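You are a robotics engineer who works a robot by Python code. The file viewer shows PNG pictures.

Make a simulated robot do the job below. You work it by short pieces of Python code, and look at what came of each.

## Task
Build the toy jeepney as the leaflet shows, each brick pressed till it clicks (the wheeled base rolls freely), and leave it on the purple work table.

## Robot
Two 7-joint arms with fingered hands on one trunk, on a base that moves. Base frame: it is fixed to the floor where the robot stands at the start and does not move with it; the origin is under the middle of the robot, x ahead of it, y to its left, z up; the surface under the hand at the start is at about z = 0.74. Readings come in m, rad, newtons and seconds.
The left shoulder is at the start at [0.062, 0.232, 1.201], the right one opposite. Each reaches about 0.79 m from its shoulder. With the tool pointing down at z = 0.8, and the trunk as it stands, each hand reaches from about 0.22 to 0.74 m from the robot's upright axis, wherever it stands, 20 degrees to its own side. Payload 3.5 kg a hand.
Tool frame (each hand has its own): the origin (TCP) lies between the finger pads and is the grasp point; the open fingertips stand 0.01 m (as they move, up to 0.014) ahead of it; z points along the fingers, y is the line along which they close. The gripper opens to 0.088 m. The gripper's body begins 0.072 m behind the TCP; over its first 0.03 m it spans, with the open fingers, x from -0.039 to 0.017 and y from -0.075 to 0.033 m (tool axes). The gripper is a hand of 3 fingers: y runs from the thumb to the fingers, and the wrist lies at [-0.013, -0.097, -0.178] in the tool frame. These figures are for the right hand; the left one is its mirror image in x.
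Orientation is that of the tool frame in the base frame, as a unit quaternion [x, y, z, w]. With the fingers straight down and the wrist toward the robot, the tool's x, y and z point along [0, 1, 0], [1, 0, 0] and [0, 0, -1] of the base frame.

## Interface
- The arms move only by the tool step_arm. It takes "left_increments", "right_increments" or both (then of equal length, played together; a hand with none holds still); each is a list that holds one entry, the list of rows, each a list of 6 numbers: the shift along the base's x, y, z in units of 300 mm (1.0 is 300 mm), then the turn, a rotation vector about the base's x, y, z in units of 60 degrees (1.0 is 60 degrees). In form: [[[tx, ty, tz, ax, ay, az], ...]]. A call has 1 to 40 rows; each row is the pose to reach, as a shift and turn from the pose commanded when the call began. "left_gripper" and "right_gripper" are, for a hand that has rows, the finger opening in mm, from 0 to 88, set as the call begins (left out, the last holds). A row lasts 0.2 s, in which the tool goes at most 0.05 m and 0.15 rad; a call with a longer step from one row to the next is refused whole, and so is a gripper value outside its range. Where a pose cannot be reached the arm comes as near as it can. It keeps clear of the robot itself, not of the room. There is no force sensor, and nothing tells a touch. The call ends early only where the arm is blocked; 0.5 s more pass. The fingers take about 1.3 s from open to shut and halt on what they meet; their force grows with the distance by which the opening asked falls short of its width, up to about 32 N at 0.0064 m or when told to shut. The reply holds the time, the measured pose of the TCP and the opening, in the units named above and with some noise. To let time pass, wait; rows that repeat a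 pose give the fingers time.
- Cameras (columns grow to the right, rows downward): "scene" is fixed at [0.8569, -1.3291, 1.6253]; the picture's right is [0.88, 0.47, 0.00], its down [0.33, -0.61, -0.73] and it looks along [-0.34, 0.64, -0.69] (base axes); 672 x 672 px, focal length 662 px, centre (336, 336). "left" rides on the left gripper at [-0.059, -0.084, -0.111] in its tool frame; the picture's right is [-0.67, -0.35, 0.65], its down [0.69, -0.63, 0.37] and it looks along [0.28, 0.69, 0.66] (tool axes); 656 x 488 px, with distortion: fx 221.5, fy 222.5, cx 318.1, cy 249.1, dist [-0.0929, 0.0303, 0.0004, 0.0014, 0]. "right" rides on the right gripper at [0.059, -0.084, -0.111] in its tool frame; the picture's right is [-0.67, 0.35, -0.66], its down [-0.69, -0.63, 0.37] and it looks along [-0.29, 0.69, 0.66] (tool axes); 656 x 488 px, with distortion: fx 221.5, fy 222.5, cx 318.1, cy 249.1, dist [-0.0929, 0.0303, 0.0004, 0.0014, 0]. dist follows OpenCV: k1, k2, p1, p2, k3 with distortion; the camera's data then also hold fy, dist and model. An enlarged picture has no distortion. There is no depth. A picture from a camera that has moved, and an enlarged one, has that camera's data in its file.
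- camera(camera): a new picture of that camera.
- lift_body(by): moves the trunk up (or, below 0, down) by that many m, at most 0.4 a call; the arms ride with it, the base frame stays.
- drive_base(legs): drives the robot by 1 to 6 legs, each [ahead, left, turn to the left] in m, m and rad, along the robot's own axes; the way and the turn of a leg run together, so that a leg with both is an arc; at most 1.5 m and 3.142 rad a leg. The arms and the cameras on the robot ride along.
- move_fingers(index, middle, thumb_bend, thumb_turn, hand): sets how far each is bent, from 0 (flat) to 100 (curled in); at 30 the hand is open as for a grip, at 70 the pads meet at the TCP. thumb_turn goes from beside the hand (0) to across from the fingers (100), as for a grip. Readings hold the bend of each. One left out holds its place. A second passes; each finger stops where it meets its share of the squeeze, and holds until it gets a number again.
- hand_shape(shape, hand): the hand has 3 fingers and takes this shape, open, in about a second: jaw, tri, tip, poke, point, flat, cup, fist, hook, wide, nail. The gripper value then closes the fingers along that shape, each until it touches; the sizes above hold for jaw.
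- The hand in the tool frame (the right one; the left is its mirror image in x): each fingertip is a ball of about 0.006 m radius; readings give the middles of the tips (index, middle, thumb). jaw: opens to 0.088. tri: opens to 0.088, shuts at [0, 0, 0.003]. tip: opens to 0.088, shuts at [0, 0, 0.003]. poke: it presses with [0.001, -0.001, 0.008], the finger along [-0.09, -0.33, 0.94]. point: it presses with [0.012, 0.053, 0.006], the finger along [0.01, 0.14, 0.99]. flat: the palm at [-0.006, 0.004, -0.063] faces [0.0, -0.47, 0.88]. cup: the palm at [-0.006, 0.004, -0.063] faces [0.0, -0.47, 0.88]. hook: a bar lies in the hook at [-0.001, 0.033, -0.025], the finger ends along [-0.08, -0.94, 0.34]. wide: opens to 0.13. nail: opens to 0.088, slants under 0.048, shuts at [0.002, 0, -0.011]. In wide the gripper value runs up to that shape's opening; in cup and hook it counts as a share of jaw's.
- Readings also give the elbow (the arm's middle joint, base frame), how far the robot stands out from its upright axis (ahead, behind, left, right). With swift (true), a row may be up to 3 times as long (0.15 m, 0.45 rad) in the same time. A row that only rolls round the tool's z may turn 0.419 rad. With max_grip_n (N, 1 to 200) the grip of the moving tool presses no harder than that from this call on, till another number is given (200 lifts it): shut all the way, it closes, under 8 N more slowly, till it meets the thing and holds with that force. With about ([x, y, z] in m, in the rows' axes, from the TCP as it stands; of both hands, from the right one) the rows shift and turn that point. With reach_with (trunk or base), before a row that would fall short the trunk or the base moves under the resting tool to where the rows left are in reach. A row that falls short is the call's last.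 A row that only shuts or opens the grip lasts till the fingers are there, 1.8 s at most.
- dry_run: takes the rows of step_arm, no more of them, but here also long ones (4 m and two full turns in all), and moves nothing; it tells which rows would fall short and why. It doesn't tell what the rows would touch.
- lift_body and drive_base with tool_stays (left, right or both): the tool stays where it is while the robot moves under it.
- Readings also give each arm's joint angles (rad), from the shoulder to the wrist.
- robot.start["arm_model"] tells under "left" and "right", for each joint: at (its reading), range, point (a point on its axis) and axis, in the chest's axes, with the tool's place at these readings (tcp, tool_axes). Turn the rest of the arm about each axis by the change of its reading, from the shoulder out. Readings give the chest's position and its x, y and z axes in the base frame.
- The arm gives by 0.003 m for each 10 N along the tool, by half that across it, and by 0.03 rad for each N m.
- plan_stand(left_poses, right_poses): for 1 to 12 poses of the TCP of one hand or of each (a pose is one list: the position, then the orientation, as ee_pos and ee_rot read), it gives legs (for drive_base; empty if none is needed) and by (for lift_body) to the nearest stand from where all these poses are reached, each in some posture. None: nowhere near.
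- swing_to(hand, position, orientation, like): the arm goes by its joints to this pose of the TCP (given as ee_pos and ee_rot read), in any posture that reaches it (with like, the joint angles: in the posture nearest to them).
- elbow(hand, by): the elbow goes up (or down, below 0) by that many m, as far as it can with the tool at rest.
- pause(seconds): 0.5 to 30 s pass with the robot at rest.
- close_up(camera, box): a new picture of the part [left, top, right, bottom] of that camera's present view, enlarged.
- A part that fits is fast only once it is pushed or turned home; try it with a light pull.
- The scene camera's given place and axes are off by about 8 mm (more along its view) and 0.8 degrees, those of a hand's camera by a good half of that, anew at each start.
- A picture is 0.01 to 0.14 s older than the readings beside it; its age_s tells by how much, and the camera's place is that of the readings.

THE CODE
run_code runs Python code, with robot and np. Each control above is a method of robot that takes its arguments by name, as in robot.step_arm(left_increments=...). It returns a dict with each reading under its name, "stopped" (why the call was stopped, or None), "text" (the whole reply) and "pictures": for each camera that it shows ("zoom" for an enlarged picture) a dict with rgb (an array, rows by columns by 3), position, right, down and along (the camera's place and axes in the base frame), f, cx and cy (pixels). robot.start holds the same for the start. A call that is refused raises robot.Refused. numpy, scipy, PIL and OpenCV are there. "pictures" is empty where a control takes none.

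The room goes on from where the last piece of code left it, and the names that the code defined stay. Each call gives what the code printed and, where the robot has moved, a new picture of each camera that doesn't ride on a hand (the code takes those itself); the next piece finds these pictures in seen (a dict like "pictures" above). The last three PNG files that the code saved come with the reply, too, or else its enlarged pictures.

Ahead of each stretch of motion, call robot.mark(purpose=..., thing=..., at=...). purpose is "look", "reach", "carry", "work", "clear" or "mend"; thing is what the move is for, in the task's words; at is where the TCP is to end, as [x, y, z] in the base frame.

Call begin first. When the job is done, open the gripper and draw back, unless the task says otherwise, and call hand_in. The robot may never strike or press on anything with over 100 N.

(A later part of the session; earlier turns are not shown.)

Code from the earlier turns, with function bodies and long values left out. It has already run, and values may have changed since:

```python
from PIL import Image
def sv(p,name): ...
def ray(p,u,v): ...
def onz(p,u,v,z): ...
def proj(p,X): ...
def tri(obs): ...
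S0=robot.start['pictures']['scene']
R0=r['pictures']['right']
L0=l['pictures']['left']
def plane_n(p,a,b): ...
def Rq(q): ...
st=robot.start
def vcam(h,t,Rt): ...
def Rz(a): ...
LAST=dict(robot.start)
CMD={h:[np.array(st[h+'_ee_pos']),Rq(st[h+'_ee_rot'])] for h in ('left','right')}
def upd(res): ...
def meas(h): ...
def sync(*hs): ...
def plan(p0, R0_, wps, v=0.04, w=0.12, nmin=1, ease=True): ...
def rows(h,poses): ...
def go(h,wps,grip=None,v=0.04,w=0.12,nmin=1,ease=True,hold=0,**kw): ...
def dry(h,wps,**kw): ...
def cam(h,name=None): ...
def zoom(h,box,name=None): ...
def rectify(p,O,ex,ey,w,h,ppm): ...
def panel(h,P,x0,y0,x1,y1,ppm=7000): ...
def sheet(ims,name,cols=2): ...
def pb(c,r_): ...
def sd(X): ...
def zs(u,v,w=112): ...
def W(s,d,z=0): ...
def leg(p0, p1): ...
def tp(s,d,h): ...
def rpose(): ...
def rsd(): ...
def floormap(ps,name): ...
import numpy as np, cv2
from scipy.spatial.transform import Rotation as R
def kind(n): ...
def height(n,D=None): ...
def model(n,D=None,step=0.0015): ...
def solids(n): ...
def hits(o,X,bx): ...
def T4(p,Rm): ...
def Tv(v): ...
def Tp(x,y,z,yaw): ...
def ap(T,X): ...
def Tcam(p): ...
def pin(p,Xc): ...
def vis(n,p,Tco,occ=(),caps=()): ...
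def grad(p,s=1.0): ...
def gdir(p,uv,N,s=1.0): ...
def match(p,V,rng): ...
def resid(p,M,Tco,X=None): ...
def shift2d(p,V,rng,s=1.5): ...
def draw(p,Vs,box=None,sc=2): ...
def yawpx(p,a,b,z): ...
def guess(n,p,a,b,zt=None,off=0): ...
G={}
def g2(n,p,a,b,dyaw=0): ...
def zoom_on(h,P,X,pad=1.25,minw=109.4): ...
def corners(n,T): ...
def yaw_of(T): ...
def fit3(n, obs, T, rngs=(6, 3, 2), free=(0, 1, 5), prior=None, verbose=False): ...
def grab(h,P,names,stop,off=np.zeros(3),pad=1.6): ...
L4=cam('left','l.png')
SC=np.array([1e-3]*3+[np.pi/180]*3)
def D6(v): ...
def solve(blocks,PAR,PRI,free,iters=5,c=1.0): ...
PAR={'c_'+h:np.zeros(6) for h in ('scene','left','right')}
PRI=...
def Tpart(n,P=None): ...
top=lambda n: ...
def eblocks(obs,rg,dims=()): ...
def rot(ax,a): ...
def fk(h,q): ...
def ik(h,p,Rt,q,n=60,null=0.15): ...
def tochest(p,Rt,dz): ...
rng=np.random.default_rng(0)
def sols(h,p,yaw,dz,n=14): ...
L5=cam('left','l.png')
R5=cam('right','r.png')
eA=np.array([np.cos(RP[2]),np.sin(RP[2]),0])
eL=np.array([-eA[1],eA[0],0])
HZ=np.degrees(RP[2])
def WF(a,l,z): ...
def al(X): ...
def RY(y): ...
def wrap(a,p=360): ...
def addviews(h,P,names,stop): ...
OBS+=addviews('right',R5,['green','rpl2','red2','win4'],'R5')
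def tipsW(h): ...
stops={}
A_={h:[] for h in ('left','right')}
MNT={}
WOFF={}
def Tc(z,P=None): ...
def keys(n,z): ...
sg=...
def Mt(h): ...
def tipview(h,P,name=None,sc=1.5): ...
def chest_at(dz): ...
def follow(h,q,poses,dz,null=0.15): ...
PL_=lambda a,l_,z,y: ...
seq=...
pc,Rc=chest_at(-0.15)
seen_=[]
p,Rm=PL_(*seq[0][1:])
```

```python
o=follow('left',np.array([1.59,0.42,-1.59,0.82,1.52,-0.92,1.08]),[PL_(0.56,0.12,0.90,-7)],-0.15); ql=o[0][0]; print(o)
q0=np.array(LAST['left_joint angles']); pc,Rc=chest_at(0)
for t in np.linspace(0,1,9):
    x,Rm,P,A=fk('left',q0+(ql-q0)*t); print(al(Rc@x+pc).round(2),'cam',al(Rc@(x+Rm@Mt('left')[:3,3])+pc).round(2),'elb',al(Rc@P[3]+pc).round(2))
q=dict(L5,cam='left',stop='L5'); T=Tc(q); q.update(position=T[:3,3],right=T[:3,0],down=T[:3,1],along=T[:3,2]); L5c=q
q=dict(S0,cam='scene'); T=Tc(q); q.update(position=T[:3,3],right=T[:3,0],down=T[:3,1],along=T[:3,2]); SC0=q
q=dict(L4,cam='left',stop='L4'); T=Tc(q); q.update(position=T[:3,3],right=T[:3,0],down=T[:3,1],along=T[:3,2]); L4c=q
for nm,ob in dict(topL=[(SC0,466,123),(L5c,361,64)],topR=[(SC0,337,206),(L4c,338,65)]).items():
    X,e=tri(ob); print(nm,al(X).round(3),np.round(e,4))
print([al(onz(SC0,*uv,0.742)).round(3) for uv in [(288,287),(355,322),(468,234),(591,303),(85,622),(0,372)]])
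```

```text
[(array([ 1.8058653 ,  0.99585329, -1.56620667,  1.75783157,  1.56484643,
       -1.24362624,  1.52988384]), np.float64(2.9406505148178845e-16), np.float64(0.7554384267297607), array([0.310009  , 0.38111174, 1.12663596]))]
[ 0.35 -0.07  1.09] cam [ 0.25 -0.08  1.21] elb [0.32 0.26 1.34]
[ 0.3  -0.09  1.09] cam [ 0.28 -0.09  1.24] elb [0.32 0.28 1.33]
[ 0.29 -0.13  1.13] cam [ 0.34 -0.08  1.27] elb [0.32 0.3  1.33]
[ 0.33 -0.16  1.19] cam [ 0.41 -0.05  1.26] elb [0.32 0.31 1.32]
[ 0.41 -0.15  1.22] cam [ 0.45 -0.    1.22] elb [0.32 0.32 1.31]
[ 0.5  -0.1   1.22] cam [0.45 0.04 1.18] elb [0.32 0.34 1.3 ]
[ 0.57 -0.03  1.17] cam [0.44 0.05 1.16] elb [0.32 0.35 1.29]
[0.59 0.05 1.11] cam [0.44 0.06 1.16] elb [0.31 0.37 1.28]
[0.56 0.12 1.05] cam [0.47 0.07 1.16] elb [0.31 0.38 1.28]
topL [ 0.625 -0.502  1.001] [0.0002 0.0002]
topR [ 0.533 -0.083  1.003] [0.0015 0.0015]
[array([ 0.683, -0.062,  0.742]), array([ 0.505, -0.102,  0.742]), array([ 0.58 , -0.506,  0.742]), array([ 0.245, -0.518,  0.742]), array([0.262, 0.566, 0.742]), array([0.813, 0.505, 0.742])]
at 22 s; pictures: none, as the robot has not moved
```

```python
def mark(p,t,at): robot.mark(purpose=p,thing=t,at=[float(v) for v in at])
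p,Rm=PL_(0.56,0.12,1.05,-7)
mark('reach','wheeled base',p)
res=upd(robot.swing_to(hand='left',position=[float(v) for v in p],orientation=[float(v) for v in R.from_matrix(Rm).as_quat()],like=[float(v) for v in ql]))
print(LAST['left_joint angles'],al(LAST['left_ee_pos']),al(LAST['left_elbow']))
mark('reach','wheeled base',p-[0,0,0.15])
res=upd(robot.lift_body(by=-0.15)); print(res['text']); sync()
print(al(LAST['left_ee_pos']),al(LAST['right_ee_pos']),al(LAST['chest position']))
L6=cam('left','l.png')
```

```text
[1.785, 1.007, -1.538, 1.777, 1.557, -1.265, 1.541] [0.56030508 0.12077447 1.0504    ] [0.31146414 0.38600982 1.2727    ]
clock: 27.8
left_ee_pos: [0.2646, -0.6261, 0.9014]
left_ee_rot: [-0.498, 0.867, 0.001, 0.0]
left_grip_width: 0.0879
left_shape: jaw
left_bend: [30.0, 30.0, 30.0, 97.0]
left_fingertips: [[-0.0053, 0.0493, 0.0019], [0.01, 0.0503, 0.0034], [0.0003, -0.0498, 0.0012]]
left_joint angles: [1.871, 1.161, -1.272, 2.051, 1.634, -1.585, 1.737]
left_elbow: [0.3328, -0.975, 1.0815]
right_ee_pos: [0.6291, -0.1978, 0.9174]
right_ee_rot: [-0.55, 0.835, 0.001, -0.001]
right_grip_width: 0.0874
right_shape: jaw
right_bend: [30.0, 30.0, 30.0, 97.0]
right_fingertips: [[0.0049, 0.0485, 0.0019], [-0.0089, 0.05, 0.0035], [0.0001, -0.0506, 0.0009]]
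right_joint angles: [1.08, 2.576, -1.014, 2.361, 2.129, -0.541, 0.398]
right_elbow: [0.9739, -0.3179, 1.2074]
trunk travel left (down, up): [-0.105, 0.35]
robot x, y, heading: [0.8256, -0.7368, 2.736]
stands out: [0.63, 0.256, 0.475, 0.517]
chest position: [0.7669, -0.7139, 1.0135]
chest axes: [[-0.8713, 0.3739, -0.318], [-0.3946, -0.9189, 0.0007], [-0.292, 0.126, 0.9481]]
[0.55912406 0.11972319 0.9014    ] [ 0.39318792 -0.41764664  0.9174    ] [0.06293364 0.00221066 1.0135    ]
at 28 s; pictures: scene, l.png
```

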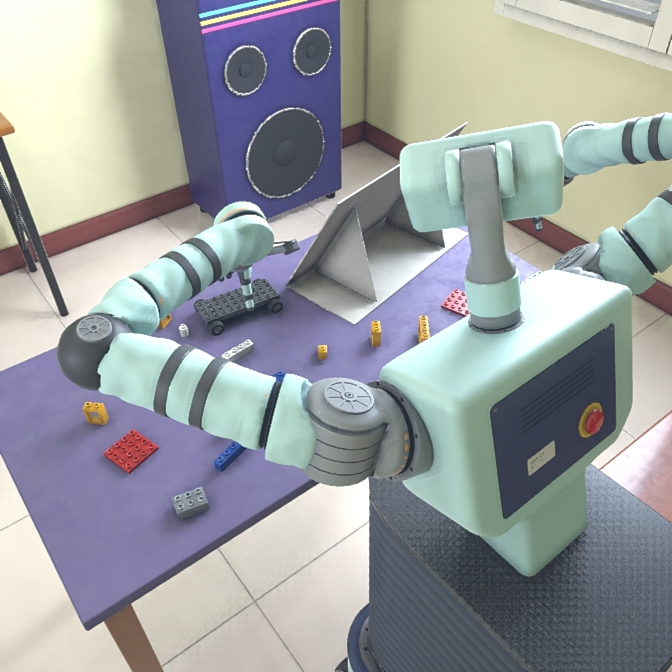

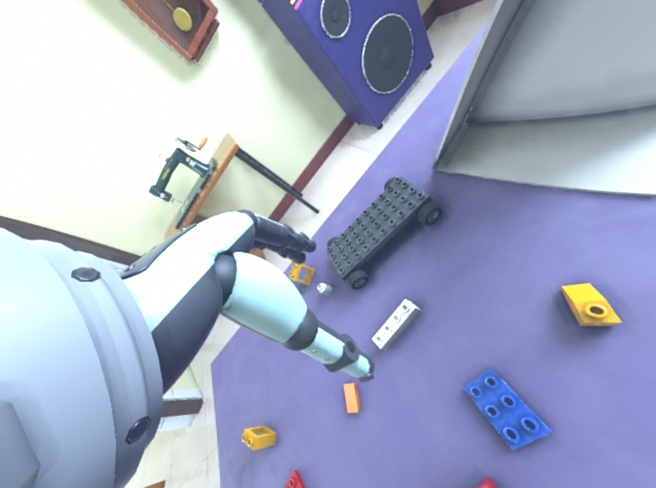

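```python
seq=[('base',0.683,0.061,0.765,-7),('put',0.355,0,0.765,0),('rnd1',0.69,0.183,0.75,0),('put',0.38,0.07,0.785,0),('gray',0.332,0.365,0.75,-103),('put',0.355,0.056,0.785,-90),('blue',0.374,0.267,0.75,-74),('put',0.355,0.024,0.785,0),('red1',0.425,0.207,0.75,1),('put',0.33,-0.03,0.785,0),('bpl',0.459,0.11,0.745,-95),('put',0.355,0.056,0.8,0),('win3',0.587,0.408,0.77,-45),('put',0.33,-0.06,0.82,0),('win2',0.746,0.199,0.77,30),('put',0.38,-0.06,0.82,0),('brown',0.344,0.098,0.75,11),('put',0.355,-0.03,0.87,0)]
for back in (0,0.05,0.09):
    print('back',back)
    for s in seq: 
        t=dry('left',[PL_(0.683+back,0.061,0.80,-7),PL_(s[1]+back,*s[2:])])
        if 'every' not in t: print('  ',s,t[:230])
    for s in [(0.355,-0.07,0.785,0),(0.33,-0.03,0.785,0),(0.355,-0.07,0.785,90),(0.475,0.0,0.75,52),(0.30,-0.149,0.75,54),(0.354,-0.471,0.75,2),(0.305,-0.286,0.75,-6),(0.355,0,0.87,0)]:
        t=dry('right',[PL_(s[0]+back,*s[1:])])
        if 'every' not in t: print('   R',s,t[:230])
zb_=zoom_on('left',L6,corners('base',G['base']),1.3); sv(zb_,'z0.png')
```

```text
back 0
   ('put', 0.355, 0, 0.765, 0) left hand would fall short: row 2 (row 2: joint 7 at its end (1 is at the shoulder); short by 0.017 m and 0.0 rad; another posture of the arm reaches the last pose; with reach_with the robot looks for a place from which the rows a
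   ('put', 0.38, 0.07, 0.785, 0) left hand would fall short: row 2 (row 2: joint 4 at its end (1 is at the shoulder); short by 0.015 m and 0.0 rad; the last pose is in reach with the trunk moved by 0.05 m; with reach_with the robot looks for a place from which th
   ('put', 0.355, 0.024, 0.785, 0) left hand would fall short: row 2 (row 2: joint 7 at its end (1 is at the shoulder); short by 0.014 m and 0.0 rad; another posture of the arm reaches the last pose; with reach_with the robot looks for a place from which the rows a
   ('put', 0.33, -0.03, 0.785, 0) left hand would fall short: row 2 (row 2: joint 7 at its end (1 is at the shoulder); short by 0.033 m and 0.017 rad; another posture of the arm reaches the last pose; with reach_with the robot looks for a place from which the rows
   ('put', 0.355, 0.056, 0.8, 0) left hand would fall short: row 2 (row 2: joint 4 at its end (1 is at the shoulder); short by 0.033 m and 0.017 rad; the last pose is in reach with the trunk moved by 0.05 m; with reach_with the robot looks for a place from which 
   ('brown', 0.344, 0.098, 0.75, 11) left hand would fall short: row 2 (row 2: joint 4, 7 at its end (1 is at the shoulder); short by 0.048 m and 0.035 rad; the last pose is in reach with the trunk moved by 0.05 m; with reach_with the robot looks for a place from whi
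   R (0.355, -0.07, 0.785, 0) right hand would fall short: row 1 (row 1: joint 2, 4 at its end (1 is at the shoulder); short by 0.317 m and 0.0 rad; the last pose is in reach with the trunk moved by 0.05 m; with reach_with the robot looks for a place from whic
   R (0.33, -0.03, 0.785, 0) right hand would fall short: row 1 (row 1: joint 2, 4 at its end (1 is at the shoulder); short by 0.362 m and 0.0 rad; the last pose is in reach with the trunk moved by 0.05 m; with reach_with the robot looks for a place from whic
   R (0.355, -0.07, 0.785, 90) right hand would fall short: row 1 (row 1: joint 2, 4 at its end (1 is at the shoulder); short by 0.258 m and 1.065 rad; another posture of the arm reaches the last pose; with reach_with the robot looks for a place from which the 
   R (0.3, -0.149, 0.75, 54) right hand would fall short: row 1 (row 1: joint 2, 4 at its end (1 is at the shoulder); short by 0.265 m and 0.768 rad; the last pose is in reach with the trunk moved by 0.1 m; with reach_with the robot looks for a place from whi
   R (0.305, -0.286, 0.75, -6) right hand would fall short: row 1 (row 1: joint 2, 4 at its end (1 is at the shoulder); short by 0.183 m and 0.087 rad; the last pose is in reach with the trunk moved by 0.1 m; with reach_with the robot looks for a place from whi
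   R (0.355, 0, 0.87, 0) right hand would fall short: row 1 (row 1: joint 2, 4 at its end (1 is at the shoulder); short by 0.364 m and 0.0 rad; another posture of the arm reaches the last pose; with reach_with the robot looks for a place from which the ro
back 0.05
   R (0.355, -0.07, 0.785, 0) right hand would fall short: row 1 (row 1: joint 2, 4 at its end (1 is at the shoulder); short by 0.303 m and 0.0 rad; another posture of the arm reaches the last pose; with reach_with the robot looks for a place from which the ro
   R (0.33, -0.03, 0.785, 0) right hand would fall short: row 1 (row 1: joint 2, 4 at its end (1 is at the shoulder); short by 0.349 m and 0.0 rad; another posture of the arm reaches the last pose; with reach_with the robot looks for a place from which the ro
   R (0.3, -0.149, 0.75, 54) right hand would fall short: row 1 (row 1: joint 2, 4 at its end (1 is at the shoulder); short by 0.239 m and 0.716 rad; another posture of the arm reaches the last pose; with reach_with the robot looks for a place from which the 
   R (0.305, -0.286, 0.75, -6) right hand would fall short: row 1 (row 1: joint 2, 4 at its end (1 is at the shoulder); short by 0.159 m and 0.087 rad; the last pose is in reach with the trunk moved by 0.1 m; with reach_with the robot looks for a place from whi
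   R (0.355, 0, 0.87, 0) right hand would fall short: row 1 (row 1: joint 2, 4 at its end (1 is at the shoulder); short by 0.35 m and 0.0 rad; another posture of the arm reaches the last pose; with reach_with the robot looks for a place from which the row
back 0.09
   ('win2', 0.746, 0.199, 0.77, 30) left hand would fall short: row 2 (row 2: the arm is stretched; short by 0.092 m and 0.384 rad; the last pose is in reach with the trunk moved by -0.1 m; with reach_with the robot looks for a place from which the rows are in reach
   R (0.355, -0.07, 0.785, 0) right hand would fall short: row 1 (row 1: joint 2, 4 at its end (1 is at the shoulder); short by 0.291 m and 0.017 rad; another posture of the arm reaches the last pose; with reach_with the robot looks for a place from which the 
   R (0.33, -0.03, 0.785, 0) right hand would fall short: row 1 (row 1: joint 2, 4 at its end (1 is at the shoulder); short by 0.34 m and 0.0 rad; another posture of the arm reaches the last pose; with reach_with the robot looks for a place from which the row
   R (0.3, -0.149, 0.75, 54) right hand would fall short: row 1 (row 1: joint 2, 4 at its end (1 is at the shoulder); short by 0.192 m and 0.576 rad; another posture of the arm reaches the last pose; with reach_with the robot looks for a place from which the 
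   R (0.305, -0.286, 0.75, -6) right hand would fall short: row 1 (row 1: joint 2, 4 at its end (1 is at the shoulder); short by 0.135 m and 0.087 rad; another posture of the arm reaches the last pose; with reach_with the robot looks for a place from which the 
   R (0.355, 0, 0.87, 0) right hand would fall short: row 1 (row 1: joint 2, 4 at its end (1 is at the shoulder); short by 0.329 m and 0.0 rad; another posture of the arm reaches the last pose; with reach_with the robot looks for a place from which the ro
at 28 s; pictures: scene, z0.png
```

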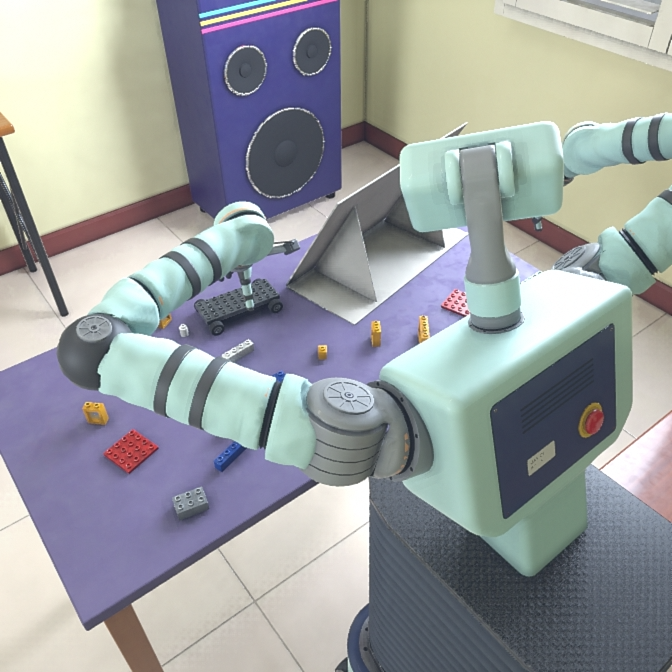

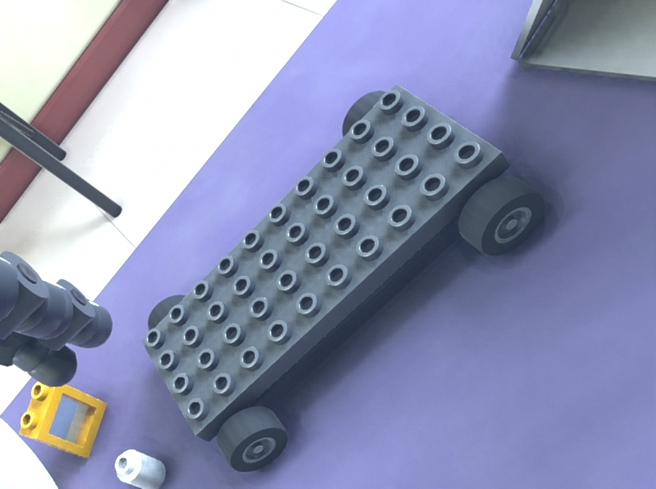

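```python
ZT=0.740; ZD=ZT+0.0317
inv=np.linalg.inv
def toolpose(h):
    z=dict(cam(h),cam=h); return Tc(z)@inv(Mt(h)),z
BIAS={h:[np.zeros(3),np.eye(3)] for h in ('left','right')}
def setbias(h):
    T,z=toolpose(h); BIAS[h]=[CMD[h][0]-T[:3,3],CMD[h][1]@T[:3,:3].T]; return T,z
def B_(h,p,Rm): return (np.array(p)+BIAS[h][0],BIAS[h][1]@Rm)
def mv(h,wps,**kw):
    res=go(h,[B_(h,p,Rm) for p,Rm in wps],**kw); T,z=toolpose(h); p,Rm=wps[-1]
    d=T[:3,3]-p; print('   true',al(T[:3,3]).round(4),'miss mm',(np.array([d@eA,d@eL,d[2]])*1e3).round(1),np.degrees(R.from_matrix(T[:3,:3]@Rm.T).as_rotvec()).round(2),'elbow',al(LAST[h+'_elbow']).round(2),'q',np.round(LAST[h+'_joint angles'],1))
    return res
def fcaps(h,Tt):
    tp_=np.array(LAST[h+'_fingertips']); sx=1 if h=='right' else -1; C=[]
    th=tp_[2]; base=np.array([0.004*sx,-0.048,-0.065]); mid=th+(base-th)*0.4+[0,-0.003,0]
    C+=[(th,mid,0.0095),(mid,base,0.014)]
    for f in tp_[:2]:
        k=np.array([f[0],f[1]*0.6+0.024,-0.032]); C+=[(f,k,0.008),(k,np.array([f[0],0.03,-0.07]),0.01)]
    return [(ap(Tt,a),ap(Tt,b),r_) for a,b,r_ in C]
def corrected(z):
    T=Tc(z); q=dict(z); q.update(position=T[:3,3],right=T[:3,0],down=T[:3,1],along=T[:3,2]); return q
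def shots(h,P,X,tiles=1,pad=1.3):
    return zoom_on(h,corrected(P),X,pad)
def coarse(n,z,T,occ=(),caps=(),rng_=20):
    Ti=inv(Tc(z)); V=vis(n,z,Ti@T,[(m,Ti@Tm) for m,Tm in occ],[(ap(Ti,a),ap(Ti,b),r_) for a,b,r_ in caps])
    d,sc=shift2d(z,V,rng_,1.5); X=ap(T,V['X'].mean(0)); q=corrected(z); uv=pin(z,ap(Ti,X[None]))[0]
    T=T.copy(); T[:3,3]+=onz(q,*(uv+d),X[2])-onz(q,*uv,X[2]); return T
def overlay(z,items,caps=(),sc=1.5,full=False):
    Ti=inv(Tc(z)); cp=[(ap(Ti,a),ap(Ti,b),r_) for a,b,r_ in caps]
    Vs=[vis(n,z,Ti@T,[(m,Ti@Tm) for m,Tm in items if m!=n],cp) for n,T in items]
    return draw(z,Vs,sc=sc,box=[0,0,2000,2000] if full else None)
def locate(h,n,rng_=20,name='z0.png',free=(0,1,5)):
    Tt,P=setbias(h); z=shots(h,P,corners(n,G[n]),pad=1.35); caps=fcaps(h,Tt)
    T=coarse(n,z,G[n],caps=caps,rng_=rng_)
    T,q=fit3(n,[(z,Tc(z),[],caps)],T,rngs=(6,4,3,2),free=free if kind(n)[2]!='rnd' else (0,1))
    d=T[:3,3]-G[n][:3,3]; print(n,'at',al(T[:3,3]).round(4),'yaw',round(wrap(np.degrees(yaw_of(T))-HZ),2),'moved mm',(d*1e3).round(1),round(wrap(np.degrees(yaw_of(T)-yaw_of(G[n]))),2),'fit',np.round(q,2))
    G[n]=T; Image.fromarray(overlay(z,[(n,T)],caps)).save(name); return z
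def jyaw(n): return wrap(np.degrees(yaw_of(G[n]))-HZ)
setbias('left')
yb=jyaw('base')+90; c=G['base'][:3,3]
mark('reach','wheeled base',[c[0],c[1],ZD-0.001])
mv('left',[(c+[0,0,0.035],RY(yb))],grip=82)
print(LAST['left_fingertips'])
z=locate('left','base'); Image.fromarray((255*(z['rgb']/255.)**0.5).astype(np.uint8)).save('z1.png')
```

```text
left at [ 0.1747 -0.5205  0.8034] err mm [-0.6  0.9 -2.4] deg [-0.19 -0.08  0.25] grip 0.0825
   true [0.6828 0.0578 0.8038] miss mm [ 0.4 -3.2 -2.8] [-0.08 -0.09  0.18] elbow [0.41 0.32 1.  ] q [ 1.7  0.7 -1.3  1.4  1.4 -1.3  1.4]
[[-0.0053, 0.0445, 0.0037], [0.0096, 0.047, 0.003], [0.0003, -0.0484, 0.0019]]
base at [0.6837 0.0601 0.7715] yaw -97.44 moved mm [-0.8  1.4  0. ] -0.11 fit [6.73e+02 2.50e-01 9.50e-01]
at 30 s; pictures: scene, z0.png, z1.png
```

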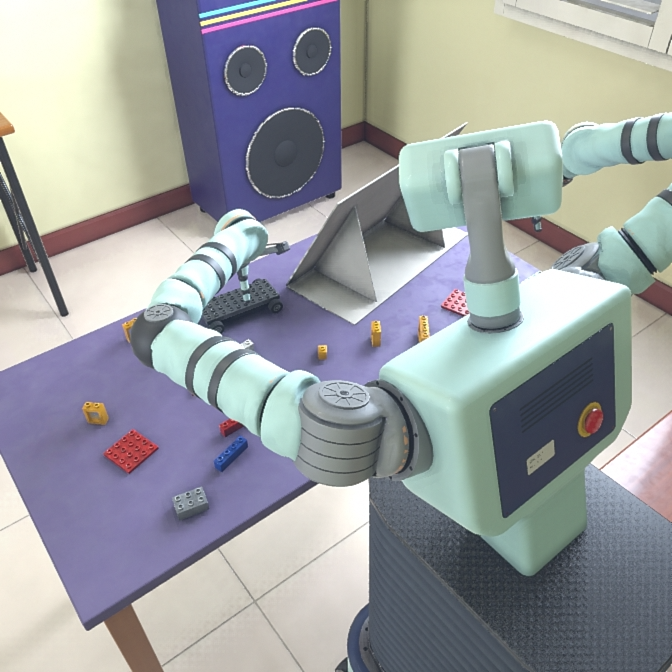

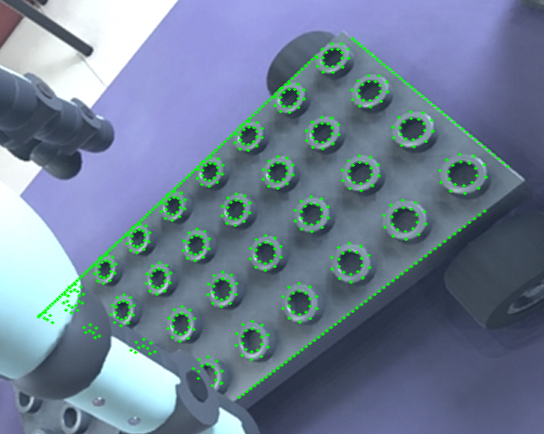

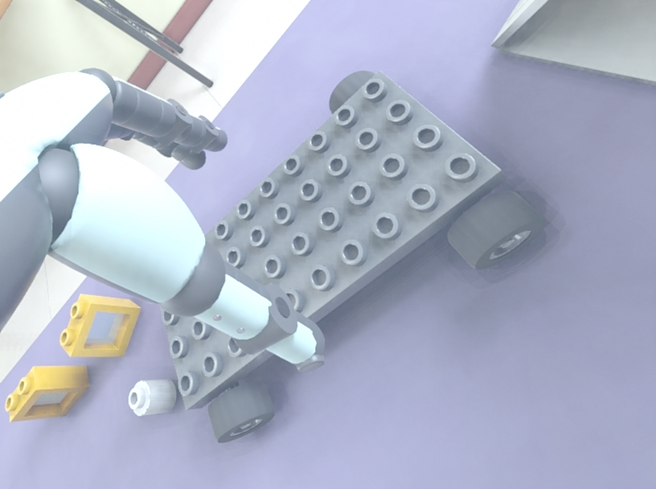

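```python
def grip(h,w,f=None,n=1):
    a={h+'_increments':[[[0.]*6]*n],h+'_gripper':float(w)}
    if f is not None: a['max_grip_n']=float(f)
    res=upd(robot.step_arm(**a)); print('grip',LAST[h+'_grip_width'],'tips',LAST[h+'_fingertips'],'bend',LAST[h+'_bend'],'t',LAST['clock']); return res
yb=jyaw('base')+90; c=G['base'][:3,3]; Rg=RY(yb); pg=c+Rg[:,1]*0.001+[0,0,0.0]
mv('left',[(pg,Rg)],v=0.015)
grip('left',0,20)
Tt,P=toolpose('left'); HELD=inv(Tt)@G['base']
mark('carry','wheeled base',pg+[0,0,0.05])
mv('left',[(pg+[0,0,0.045],Rg)],v=0.015)
def inhand(h,n,H0,name='z0.png',rng_=15,occ=(),sig=(2,2,2,4,4,4),show=True,rngs=(6,4,3,2)):
    # pose of the held part in the tool frame, six degrees of freedom with a prior
    Tt,P=toolpose(h); z=shots(h,P,corners(n,Tt@H0),pad=1.35); caps=fcaps(h,Tt); M_=inv(Mt(h)); cp=[(ap(inv(Tc(z)),a),ap(inv(Tc(z)),b),r_) for a,b,r_ in caps]
    oc=[(m,inv(Tc(z))@T) for m,T in occ]; c0=np.array([0,0,height(n)/2])
    def Hx(v):
        v=np.asarray(v)*SC; Rm=R.from_rotvec(v[3:]).as_matrix()@H0[:3,:3]; return T4(ap(H0,c0)+v[:3]-Rm@c0,Rm)
    Q={'x':np.zeros(6)}; PR={'x':(np.zeros(6),np.array(sig,float))}
    if rng_:
        V=vis(n,z,M_@H0,oc,cp); d,_=shift2d(z,V,rng_,1.5); Xc=ap(M_@H0,c0); dv=np.r_[d*Xc[2]/z['f'],0]; e=Xc/np.linalg.norm(Xc); dv-=e*(dv@e)
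        Q['x'][:3]=Mt(h)[:3,:3]@dv*1e3
    for rg in rngs:
        M=match(z,vis(n,z,M_@Hx(Q['x']),oc,cp),rg)
        sg=solve([(['x'],lambda Q_:resid(z,M,M_@Hx(Q_['x']))*M['w']/0.5,True)],Q,PR,['x'],6,c=max(1.5,rg/2))
    H=Hx(Q['x']); r_=resid(z,M,M_@H)
    print(n,'in hand: change mm/deg',Q['x'].round(2),'sd',sg['x'].round(2),'fit',len(r_),np.median(abs(r_)).round(2),(abs(r_)<1).mean().round(2))
    if show: Image.fromarray(overlay(z,[(n,Tt@H)],caps)).save(name)
    return H,z
H,z=inhand('left','base',HELD)
```

```text
left at [ 0.1723 -0.5225  0.7731] err mm [-0.4  0.1 -0.5] deg [-0.18 -0.12 -0.03] grip 0.0825
   true [0.6845 0.0629 0.7733] miss mm [-0.2  2.9  1.7] [-0.14 -0.15 -0.06] elbow [0.42 0.31 0.99] q [ 1.7  0.7 -1.3  1.4  1.3 -1.3  1.4]
grip 0.0646 tips [[-0.0048, 0.0373, 0.0053], [0.0098, 0.0371, 0.0031], [-0.0013, -0.0336, 0.0029]] bend [39.0, 42.0, 44.0, 99.0] t 32.5
left at [ 0.1713 -0.5237  0.8178] err mm [-1.4 -1.1 -0.8] deg [-0.18 -0.12 -0.03] grip 0.0656
   true [0.6846 0.0607 0.8157] miss mm [-0.1  0.7 -0.9] [-0.18 -0.09 -0.1 ] elbow [0.42 0.32 1.01] q [ 1.7  0.7 -1.3  1.4  1.4 -1.4  1.4]
base in hand: change mm/deg [ 2.19  3.47 -0.72 -0.19 -0.05 -1.55] sd [0.05 0.15 0.19 0.21 0.19 0.12] fit 569 0.24 0.95
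at 34 s; pictures: scene, z0.png
```

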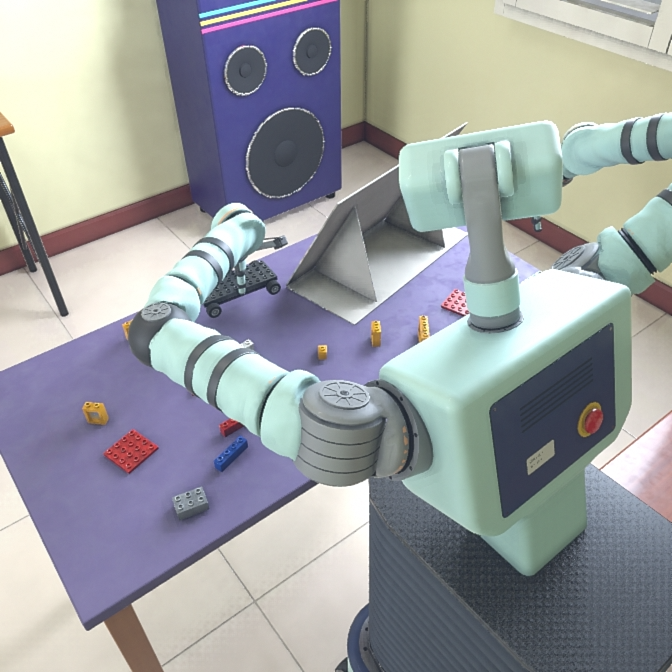

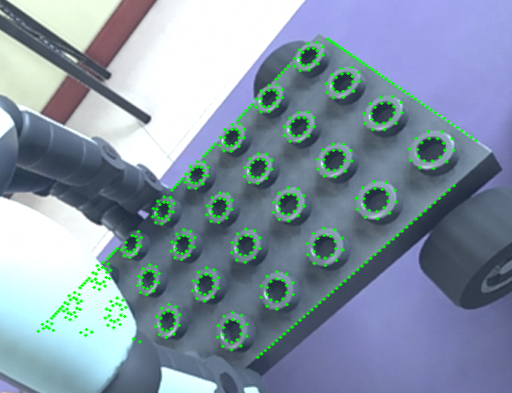

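```python
HELD=H
def tool_for(Tpart_,H): return Tpart_@inv(H)
JT=Tp(*WF(0.35,-0.02,ZD),np.radians(HZ-90))
Tg=tool_for(JT,HELD); Rg=RY(np.degrees(np.arctan2(Tg[1,1],Tg[0,1]))-HZ); pg=Tg[:3,3]
mark('carry','wheeled base',pg)
res=upd(robot.drive_base(legs=[[-0.075,0.0,0.0]])); sync(); print(al(np.r_[rpose()[:2],0]),np.degrees(rpose()[2])-HZ)
Tt,_=setbias('left'); a0=al(Tt[:3,3]); print(a0)
wps=[(WF(0.50,0.05,0.83),Rg),(WF(0.38,0.0,0.82),Rg),(pg+[0,0,0.012],Rg)]
print(dry('left',wps))
mv('left',wps,v=0.035)
H,z=inhand('left','base',HELD); cam('left','l.png');
```

```text
[-0.08433991  0.00252763  0.        ] 0.22918311805233316
[0.61059412 0.06032338 0.81404437]
every row is in reach
left at [ 0.5161 -0.5834  0.7848] err mm [ 2.3 -0.8 -1.9] deg [-0.08  0.05  0.05] grip 0.0656
   true [ 0.3447 -0.0182  0.7858] miss mm [-2.3  0.8  1. ] [-0.1  -0.   -0.04] elbow [0.35 0.26 1.04] q [ 1.9  0.6 -1.6  2.2  1.6 -2.   2.7]
base in hand: change mm/deg [-0.26 -0.21 -0.2   0.27 -0.1   0.06] sd [0.05 0.14 0.19 0.2  0.19 0.12] fit 576 0.23 0.93
at 38 s; pictures: scene, z0.png, l.png
```

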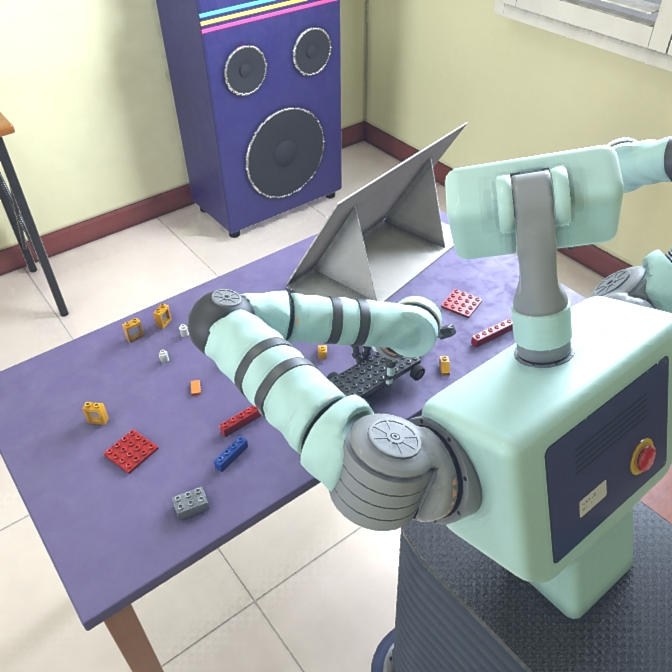

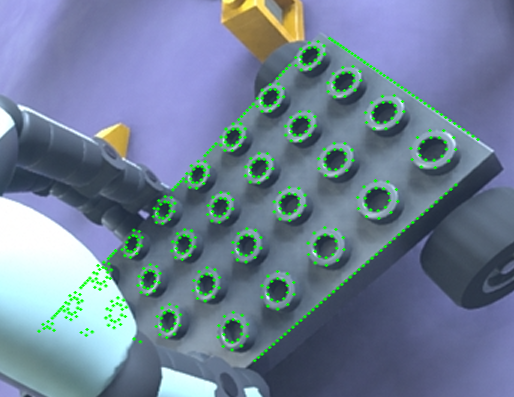

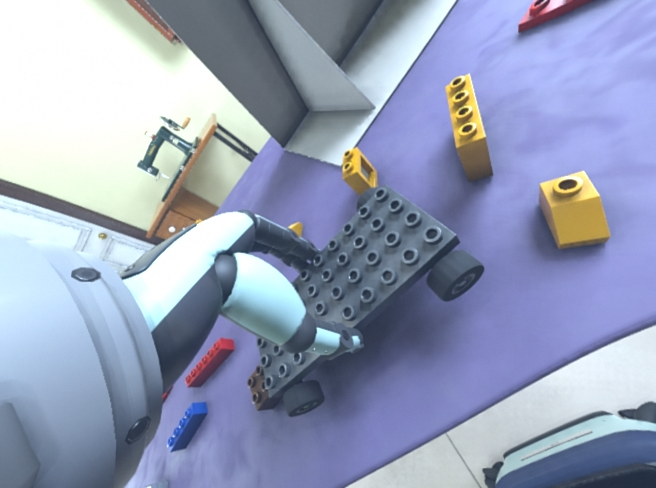

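```python
STATIC=set(G)-{'base'}
LOG=[]; NST=[10]
def visible_static(h,P,Tt,occ=(),maxn=5,maxd=0.42):
    q=corrected(P); o=q['position']; caps=fcaps(h,Tt)+[(ap(Tt,np.array([0,-0.04,-0.075])),ap(Tt,np.array([0,-0.09,-0.17])),0.04)]; out=[]
    for n in STATIC:
        C=corners(n,G[n]); c=C.mean(0); Xc=ap(inv(Tc(P)),C)
        if Xc[:,2].min()<0.02 or (np.hypot(Xc[:,0],Xc[:,1])/Xc[:,2]).max()>1.7: continue
        uv=proj(q,C)
        if uv[:,0].min()<5 or uv[:,0].max()>651 or uv[:,1].min()<5 or uv[:,1].max()>483: continue
        bad=np.zeros(len(C),bool)
        for a,b,r_ in caps:
            for s in np.linspace(a,b,8):
                d=C-o; t=np.clip(d@(s-o)/(d*d).sum(1),0,1); bad|=np.linalg.norm(o+d*t[:,None]-s,axis=1)<r_
        for m,T in list(occ)+[(m,G[m]) for m in STATIC if m!=n]:
            Ti=inv(T); bad|=hits(ap(Ti,o),ap(Ti,C),solids(m))
        if bad.mean()>0.3: continue
        dist=np.linalg.norm(c-o)
        if dist<maxd: out.append((dist,n))
    return [n for _,n in sorted(out)[:maxn]]
def resect(h,occ=(),names=None,keep=True):
    Tt,P=toolpose(h); names=names or visible_static(h,P,Tt,occ)
    NST[0]+=1; stp=h[0].upper()+str(NST[0]); k='n_'+stp; PAR[k]=np.zeros(6); PRI[k]=(np.zeros(6),np.array([1,1,1,.12,.12,.12]))
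    new=[]
    for n in names:
        z=shots(h,P,corners(n,G[n]),pad=1.5); z['stop']=stp; z['ee']=T4(*meas(h)); new.append((n,z))
    B=[]
    for n,z in new:
        Tco=inv(Tc(z))@Tpart(n); V=vis(n,z,Tco)
        if len(V['X'])<20: continue
        d,_=shift2d(z,V,min(40,max(10,0.004*z['f']/Tco[2,3])),1.5); c=pin(z,ap(Tco,top(n)))[0]+d
        B.append(([k],(lambda P_,n=n,z=z,c=c:(pin(z,ap(inv(Tc(z,P_))@Tpart(n,P_),top(n)))[0]-c)/2),True))
    solve(B,PAR,PRI,[k],8,c=3)
    for rg in (5,3,2):
        B=eblocks(new,rg); sg=solve(B,PAR,PRI,[k],4,c=1.5)
    P['stop']=stp; T=Tc(P)@inv(Mt(h))
    if keep: OBS.extend(new)
    f=lambda d:(np.array([d@eA,d@eL,d[2]])*1e3).round(1)
    print('resect',names,'res',[round(float(np.median(abs(b[1](PAR))))*.5,2) for b in B],'sd',sg[k].round(2))
    print('   true',al(T[:3,3]).round(4),'| cam-true',f(Tt[:3,3]-T[:3,3]),'| read-true',f(meas(h)[0]-T[:3,3]),'| cmd-true',f(CMD[h][0]-T[:3,3]),'rot',PAR[k][3:].round(2))
    LOG.append((h,T,Tt,T4(*meas(h)),T4(*CMD[h]))); return T,P
HELD=H
Tt,_=toolpose('left')
T,P=resect('left',[('base',Tt@HELD)])
```

```text
resect ['slope2', 'shield', 'win4'] res [0.44, 0.26, 0.33] sd [0.09 0.1  0.11 0.04 0.03 0.02]
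   true [ 0.3443 -0.0189  0.7851] | cam-true [0.4 0.8 0.8] | read-true [ 0.5  0.2 -0.3] | cmd-true [3.  0.4 1.7] rot [ 0.02 -0.01 -0.09]
at 38 s; pictures: 300_zoom.png, 301_zoom.png, 302_zoom.png
```

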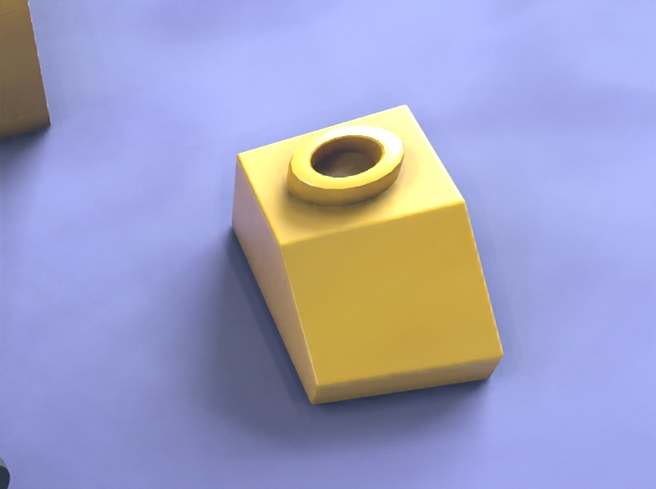

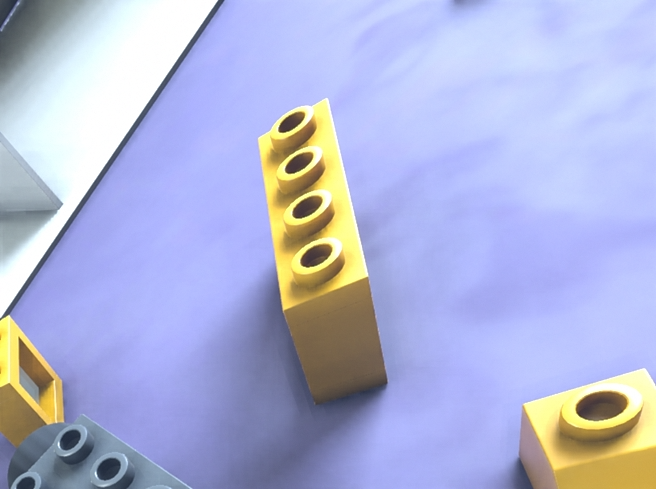

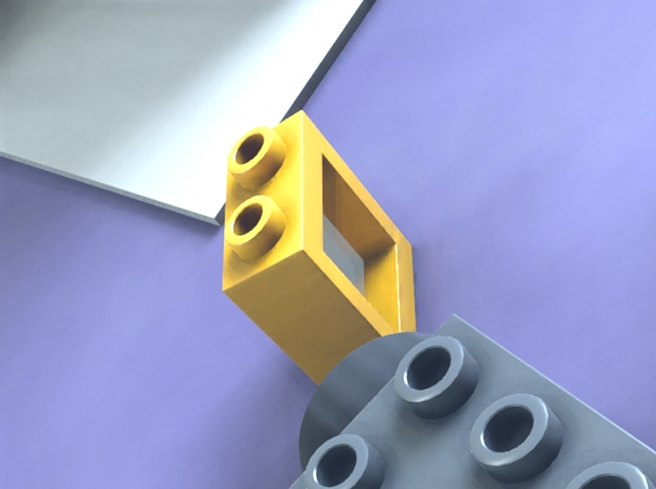

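```python
def rel(h,Tnow,Twant):
    return (CMD[h][0]+Twant[:3,3]-Tnow[:3,3],Twant[:3,:3]@Tnow[:3,:3].T@CMD[h][1])
Tb=T@HELD; print('deck now',al(Tb[:3,3]),np.degrees(R.from_matrix(Tb[:3,:3]@Rz(np.degrees(yaw_of(Tb))).T).as_rotvec()))
dz=ZD-0.0003-Tb[2,3]
mark('carry','wheeled base',T[:3,3]+[0,0,dz])
go('left',[(CMD['left'][0]+[0,0,dz],CMD['left'][1])],v=0.006)
Tt,_=toolpose('left'); T,P=resect('left',[('base',Tt@HELD)])
H,z=inhand('left','base',HELD); print('deck',al((T@H)[:3,3]))
mark('clear','wheeled base',T[:3,3])
grip('left',82)
T,P=resect('left',[('base',Tt@HELD)])
G['base']=Tp(*(T@H)[:2,3],ZD,yaw_of(T@H))
H,z=inhand('left','base',inv(T)@G['base'],name='z1.png'); print('deck',al((T@H)[:3,3]))
```

```text
deck now [ 0.34712302 -0.02018275  0.78419464] [1.35255467e-01 3.73242865e-02 8.39352851e-05]
left at [ 0.5141 -0.5835  0.7749] err mm [ 0.3 -0.9  1. ] deg [-0.08  0.05 -0.05] grip 0.0622
resect ['slope2', 'shield', 'win4'] res [0.42, 0.28, 0.32] sd [0.08 0.09 0.11 0.04 0.03 0.02]
   true [ 0.346  -0.0186  0.7739] | cam-true [ 1.6 -1.1  0.1] | read-true [0.6 0.7 1. ] | cmd-true [1.2 0.  0. ] rot [-0.09 -0.    0.05]
base in hand: change mm/deg [ 0.66 -0.15 -0.15  0.6   0.9   0.91] sd [0.05 0.14 0.19 0.2  0.19 0.12] fit 571 0.23 0.96
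deck [ 0.34870117 -0.01919558  0.77317344]
grip 0.0845 tips [[-0.0046, 0.0479, 0.0033], [0.0083, 0.0474, 0.004], [-0.0001, -0.049, 0.0017]] bend [31.0, 32.0, 20.0, 98.0] t 40.4
resect ['slope2', 'shield', 'win4'] res [0.44, 0.25, 0.33] sd [0.08 0.09 0.11 0.04 0.03 0.02]
   true [ 0.3454 -0.0182  0.7734] | cam-true [ 1.5 -1.2 -0.1] | read-true [ 0.5 -0.2  0.4] | cmd-true [ 1.9 -0.4  0.6] rot [-0.04 -0.   -0.08]
base in hand: change mm/deg [ 0.32 -1.14  0.28  0.26 -0.11 -0.04] sd [0.05 0.13 0.18 0.2  0.19 0.12] fit 593 0.22 0.94
deck [ 0.34695967 -0.01840152  0.77141741]
at 40 s; pictures: scene, z0.png, z1.png
```

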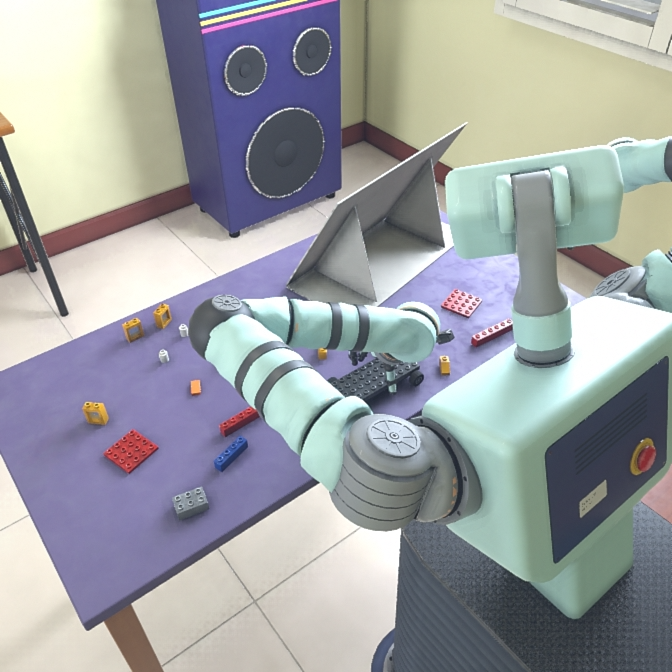

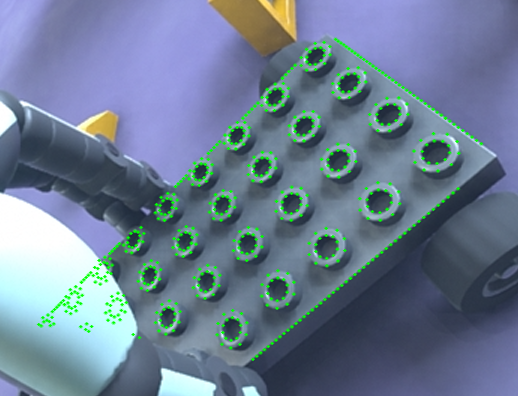

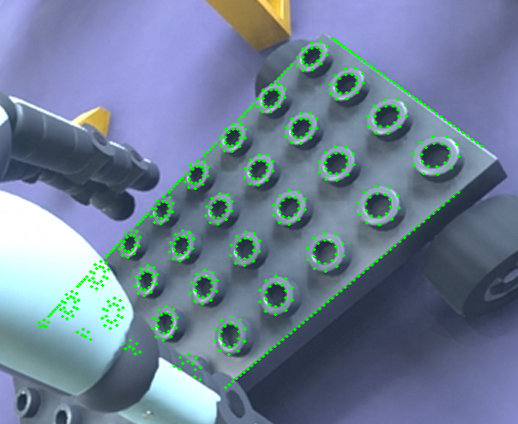

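```python
Tb=T@H; G['base']=Tp(Tb[0,3],Tb[1,3],ZD,yaw_of(Tb)+np.pi); print('jeep',al(G['base'][:3,3]),jyaw('base'))
def rebias(h,T): BIAS[h]=[CMD[h][0]-T[:3,3],CMD[h][1]@T[:3,:3].T]
def zerobias(h): BIAS[h]=[np.array([0,0,0.]),np.eye(3)]
rebias('left',T); BIAS['left'][0]*=0.6
def up(h,dz,v=0.025,**kw): return go(h,[(CMD[h][0]+[0,0,dz],CMD[h][1])],v=v,**kw)
mark('clear','wheeled base',T[:3,3]+[0,0,0.04]); up('left',0.04)
n='rnd2'; c=G[n][:3,3]; Rg=RY(-10)
mark('reach','round white brick',c+[0,0,0.016])
wps=[(WF(0.45,0.08,0.83),RY(-5)),(c+[0,0,0.075]-eA*0.03,Rg),(c+[0,0,0.045],Rg)]
print(dry('left',wps))
mv('left',wps,grip=32)
print(LAST['left_fingertips'])
T,P=resect('left'); sv(P,'l.png'); tipview('left',P,'z1.png');
```

```text
jeep [ 0.34695967 -0.01840152  0.7717    ] 88.90262723259576
left at [ 0.5134 -0.5824  0.8148] err mm [-0.4  0.2  0.9] deg [-0.08  0.05 -0.05] grip 0.0841
every row is in reach
left at [ 0.1305 -0.7071  0.7855] err mm [0.3 0.5 0.3] deg [-0.02  0.22  0.25] grip 0.032
   true [0.6496 0.2474 0.7852] miss mm [ 0.2 -0.5  0.3] [0.16 0.16 0.32] elbow [0.3  0.41 0.99] q [ 1.6  1.  -1.2  1.3  1.5 -1.   0.8]
[[-0.0048, 0.022, 0.0031], [0.0087, 0.0217, 0.0037], [-0.0002, -0.023, 0.002]]
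resect ['rnd2', 'rnd1', 'win2'] res [0.6, 0.41] sd [0.11 0.17 0.2  0.06 0.05 0.03]
   true [0.6483 0.2471 0.7851] | cam-true [1.3 0.4 0.1] | read-true [2.1 0.  0.4] | cmd-true [2.2 0.6 0.1] rot [-0.04 -0.31 -0.1 ]
at 45 s; pictures: scene, l.png, z1.png
```

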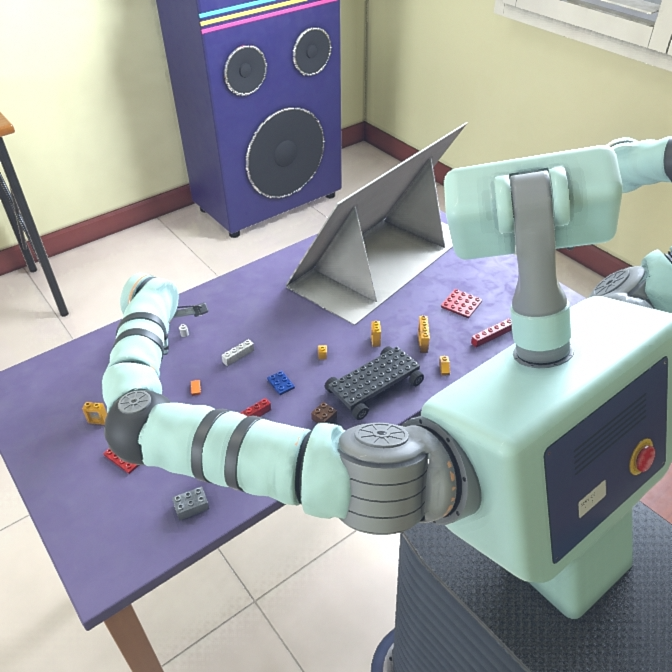

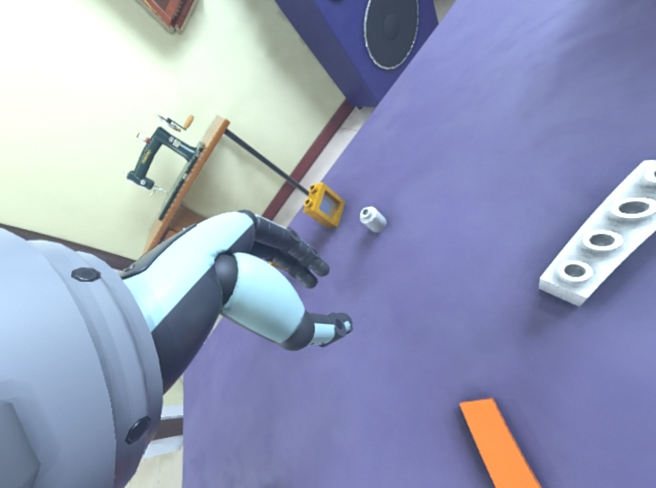

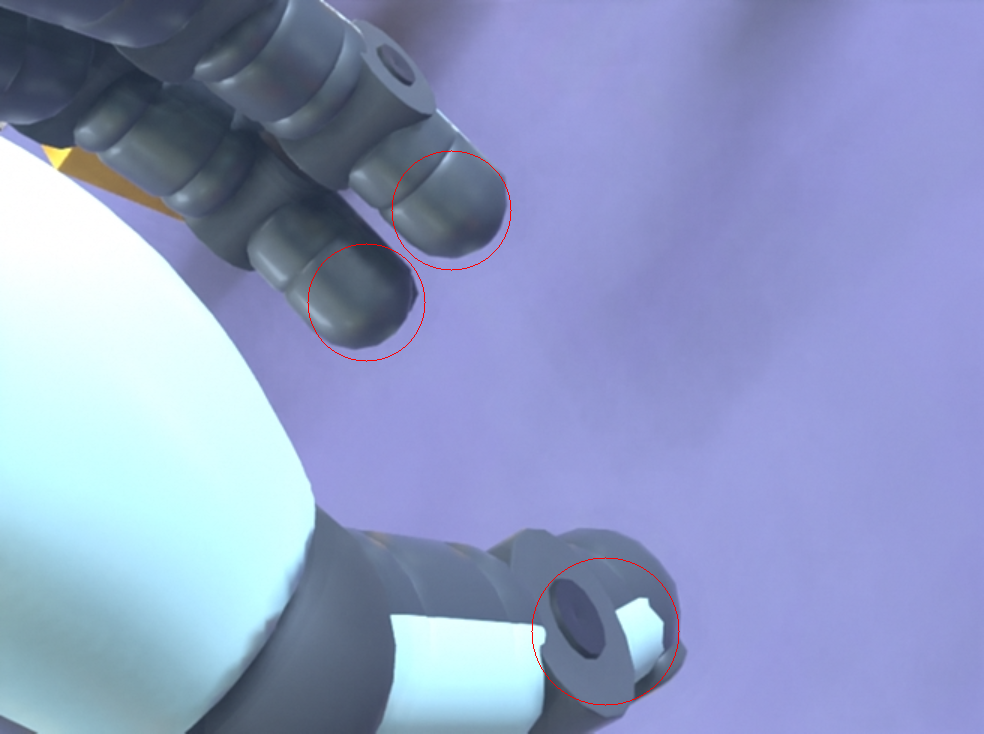

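```python
def pick(h,n,T,Rg,off,w,f,zt,lift=0.03,v=0.012):
    # off: where the part's centre is to lie in the tool's x,y; zt: TCP height over the part's underside
    c=G[n][:3,3]; p=c-Rg[:,0]*off[0]-Rg[:,1]*off[1]+[0,0,zt]
    go(h,[rel(h,T,T4(p,Rg))],v=v)
    return T4(p,Rg)
Tw=pick('left',n,T,Rg,(0.0015,0.0005),32,20,0.015)
STATIC.discard(n)
T,P=resect('left'); print('brick in tool',(inv(T)@G[n])[:3,3]*1e3); sv(P,'l.png')
grip('left',0,12)
HELD=inv(T)@G[n]
H,z=inhand('left',n,HELD,sig=(2,2,1,4,4,0.01))
```

```text
left at [ 0.1294 -0.7067  0.754 ] err mm [-0.8  0.3 -0.9] deg [ 0.15 -0.03 -0.05] grip 0.032
resect ['rnd1', 'win2'] res [0.44, 0.42] sd [0.07 0.15 0.15 0.05 0.04 0.03]
   true [0.6496 0.2472 0.7539] | cam-true [ 1.1 -0.2  0.1] | read-true [ 1.9 -0.   0.1] | cmd-true [ 1.1 -0.1  1.1] rot [-0.1  -0.15 -0.22]
brick in tool [ 0.67307232 -0.4344886  13.99973663]
grip 0.0001 tips [[-0.0053, 0.0034, 0.0044], [0.0085, 0.0019, 0.0035], [0.0, -0.0048, 0.0025]] bend [69.0, 71.0, 70.0, 100.0] t 48.4
rnd2 in hand: change mm/deg [ 1.46  1.02 -0.53 -1.47 -1.45  0.  ] sd [0.92 0.97 0.87 3.09 2.73 0.01] fit 5 0.2 0.6
at 48 s; pictures: scene, l.png, z0.png
```

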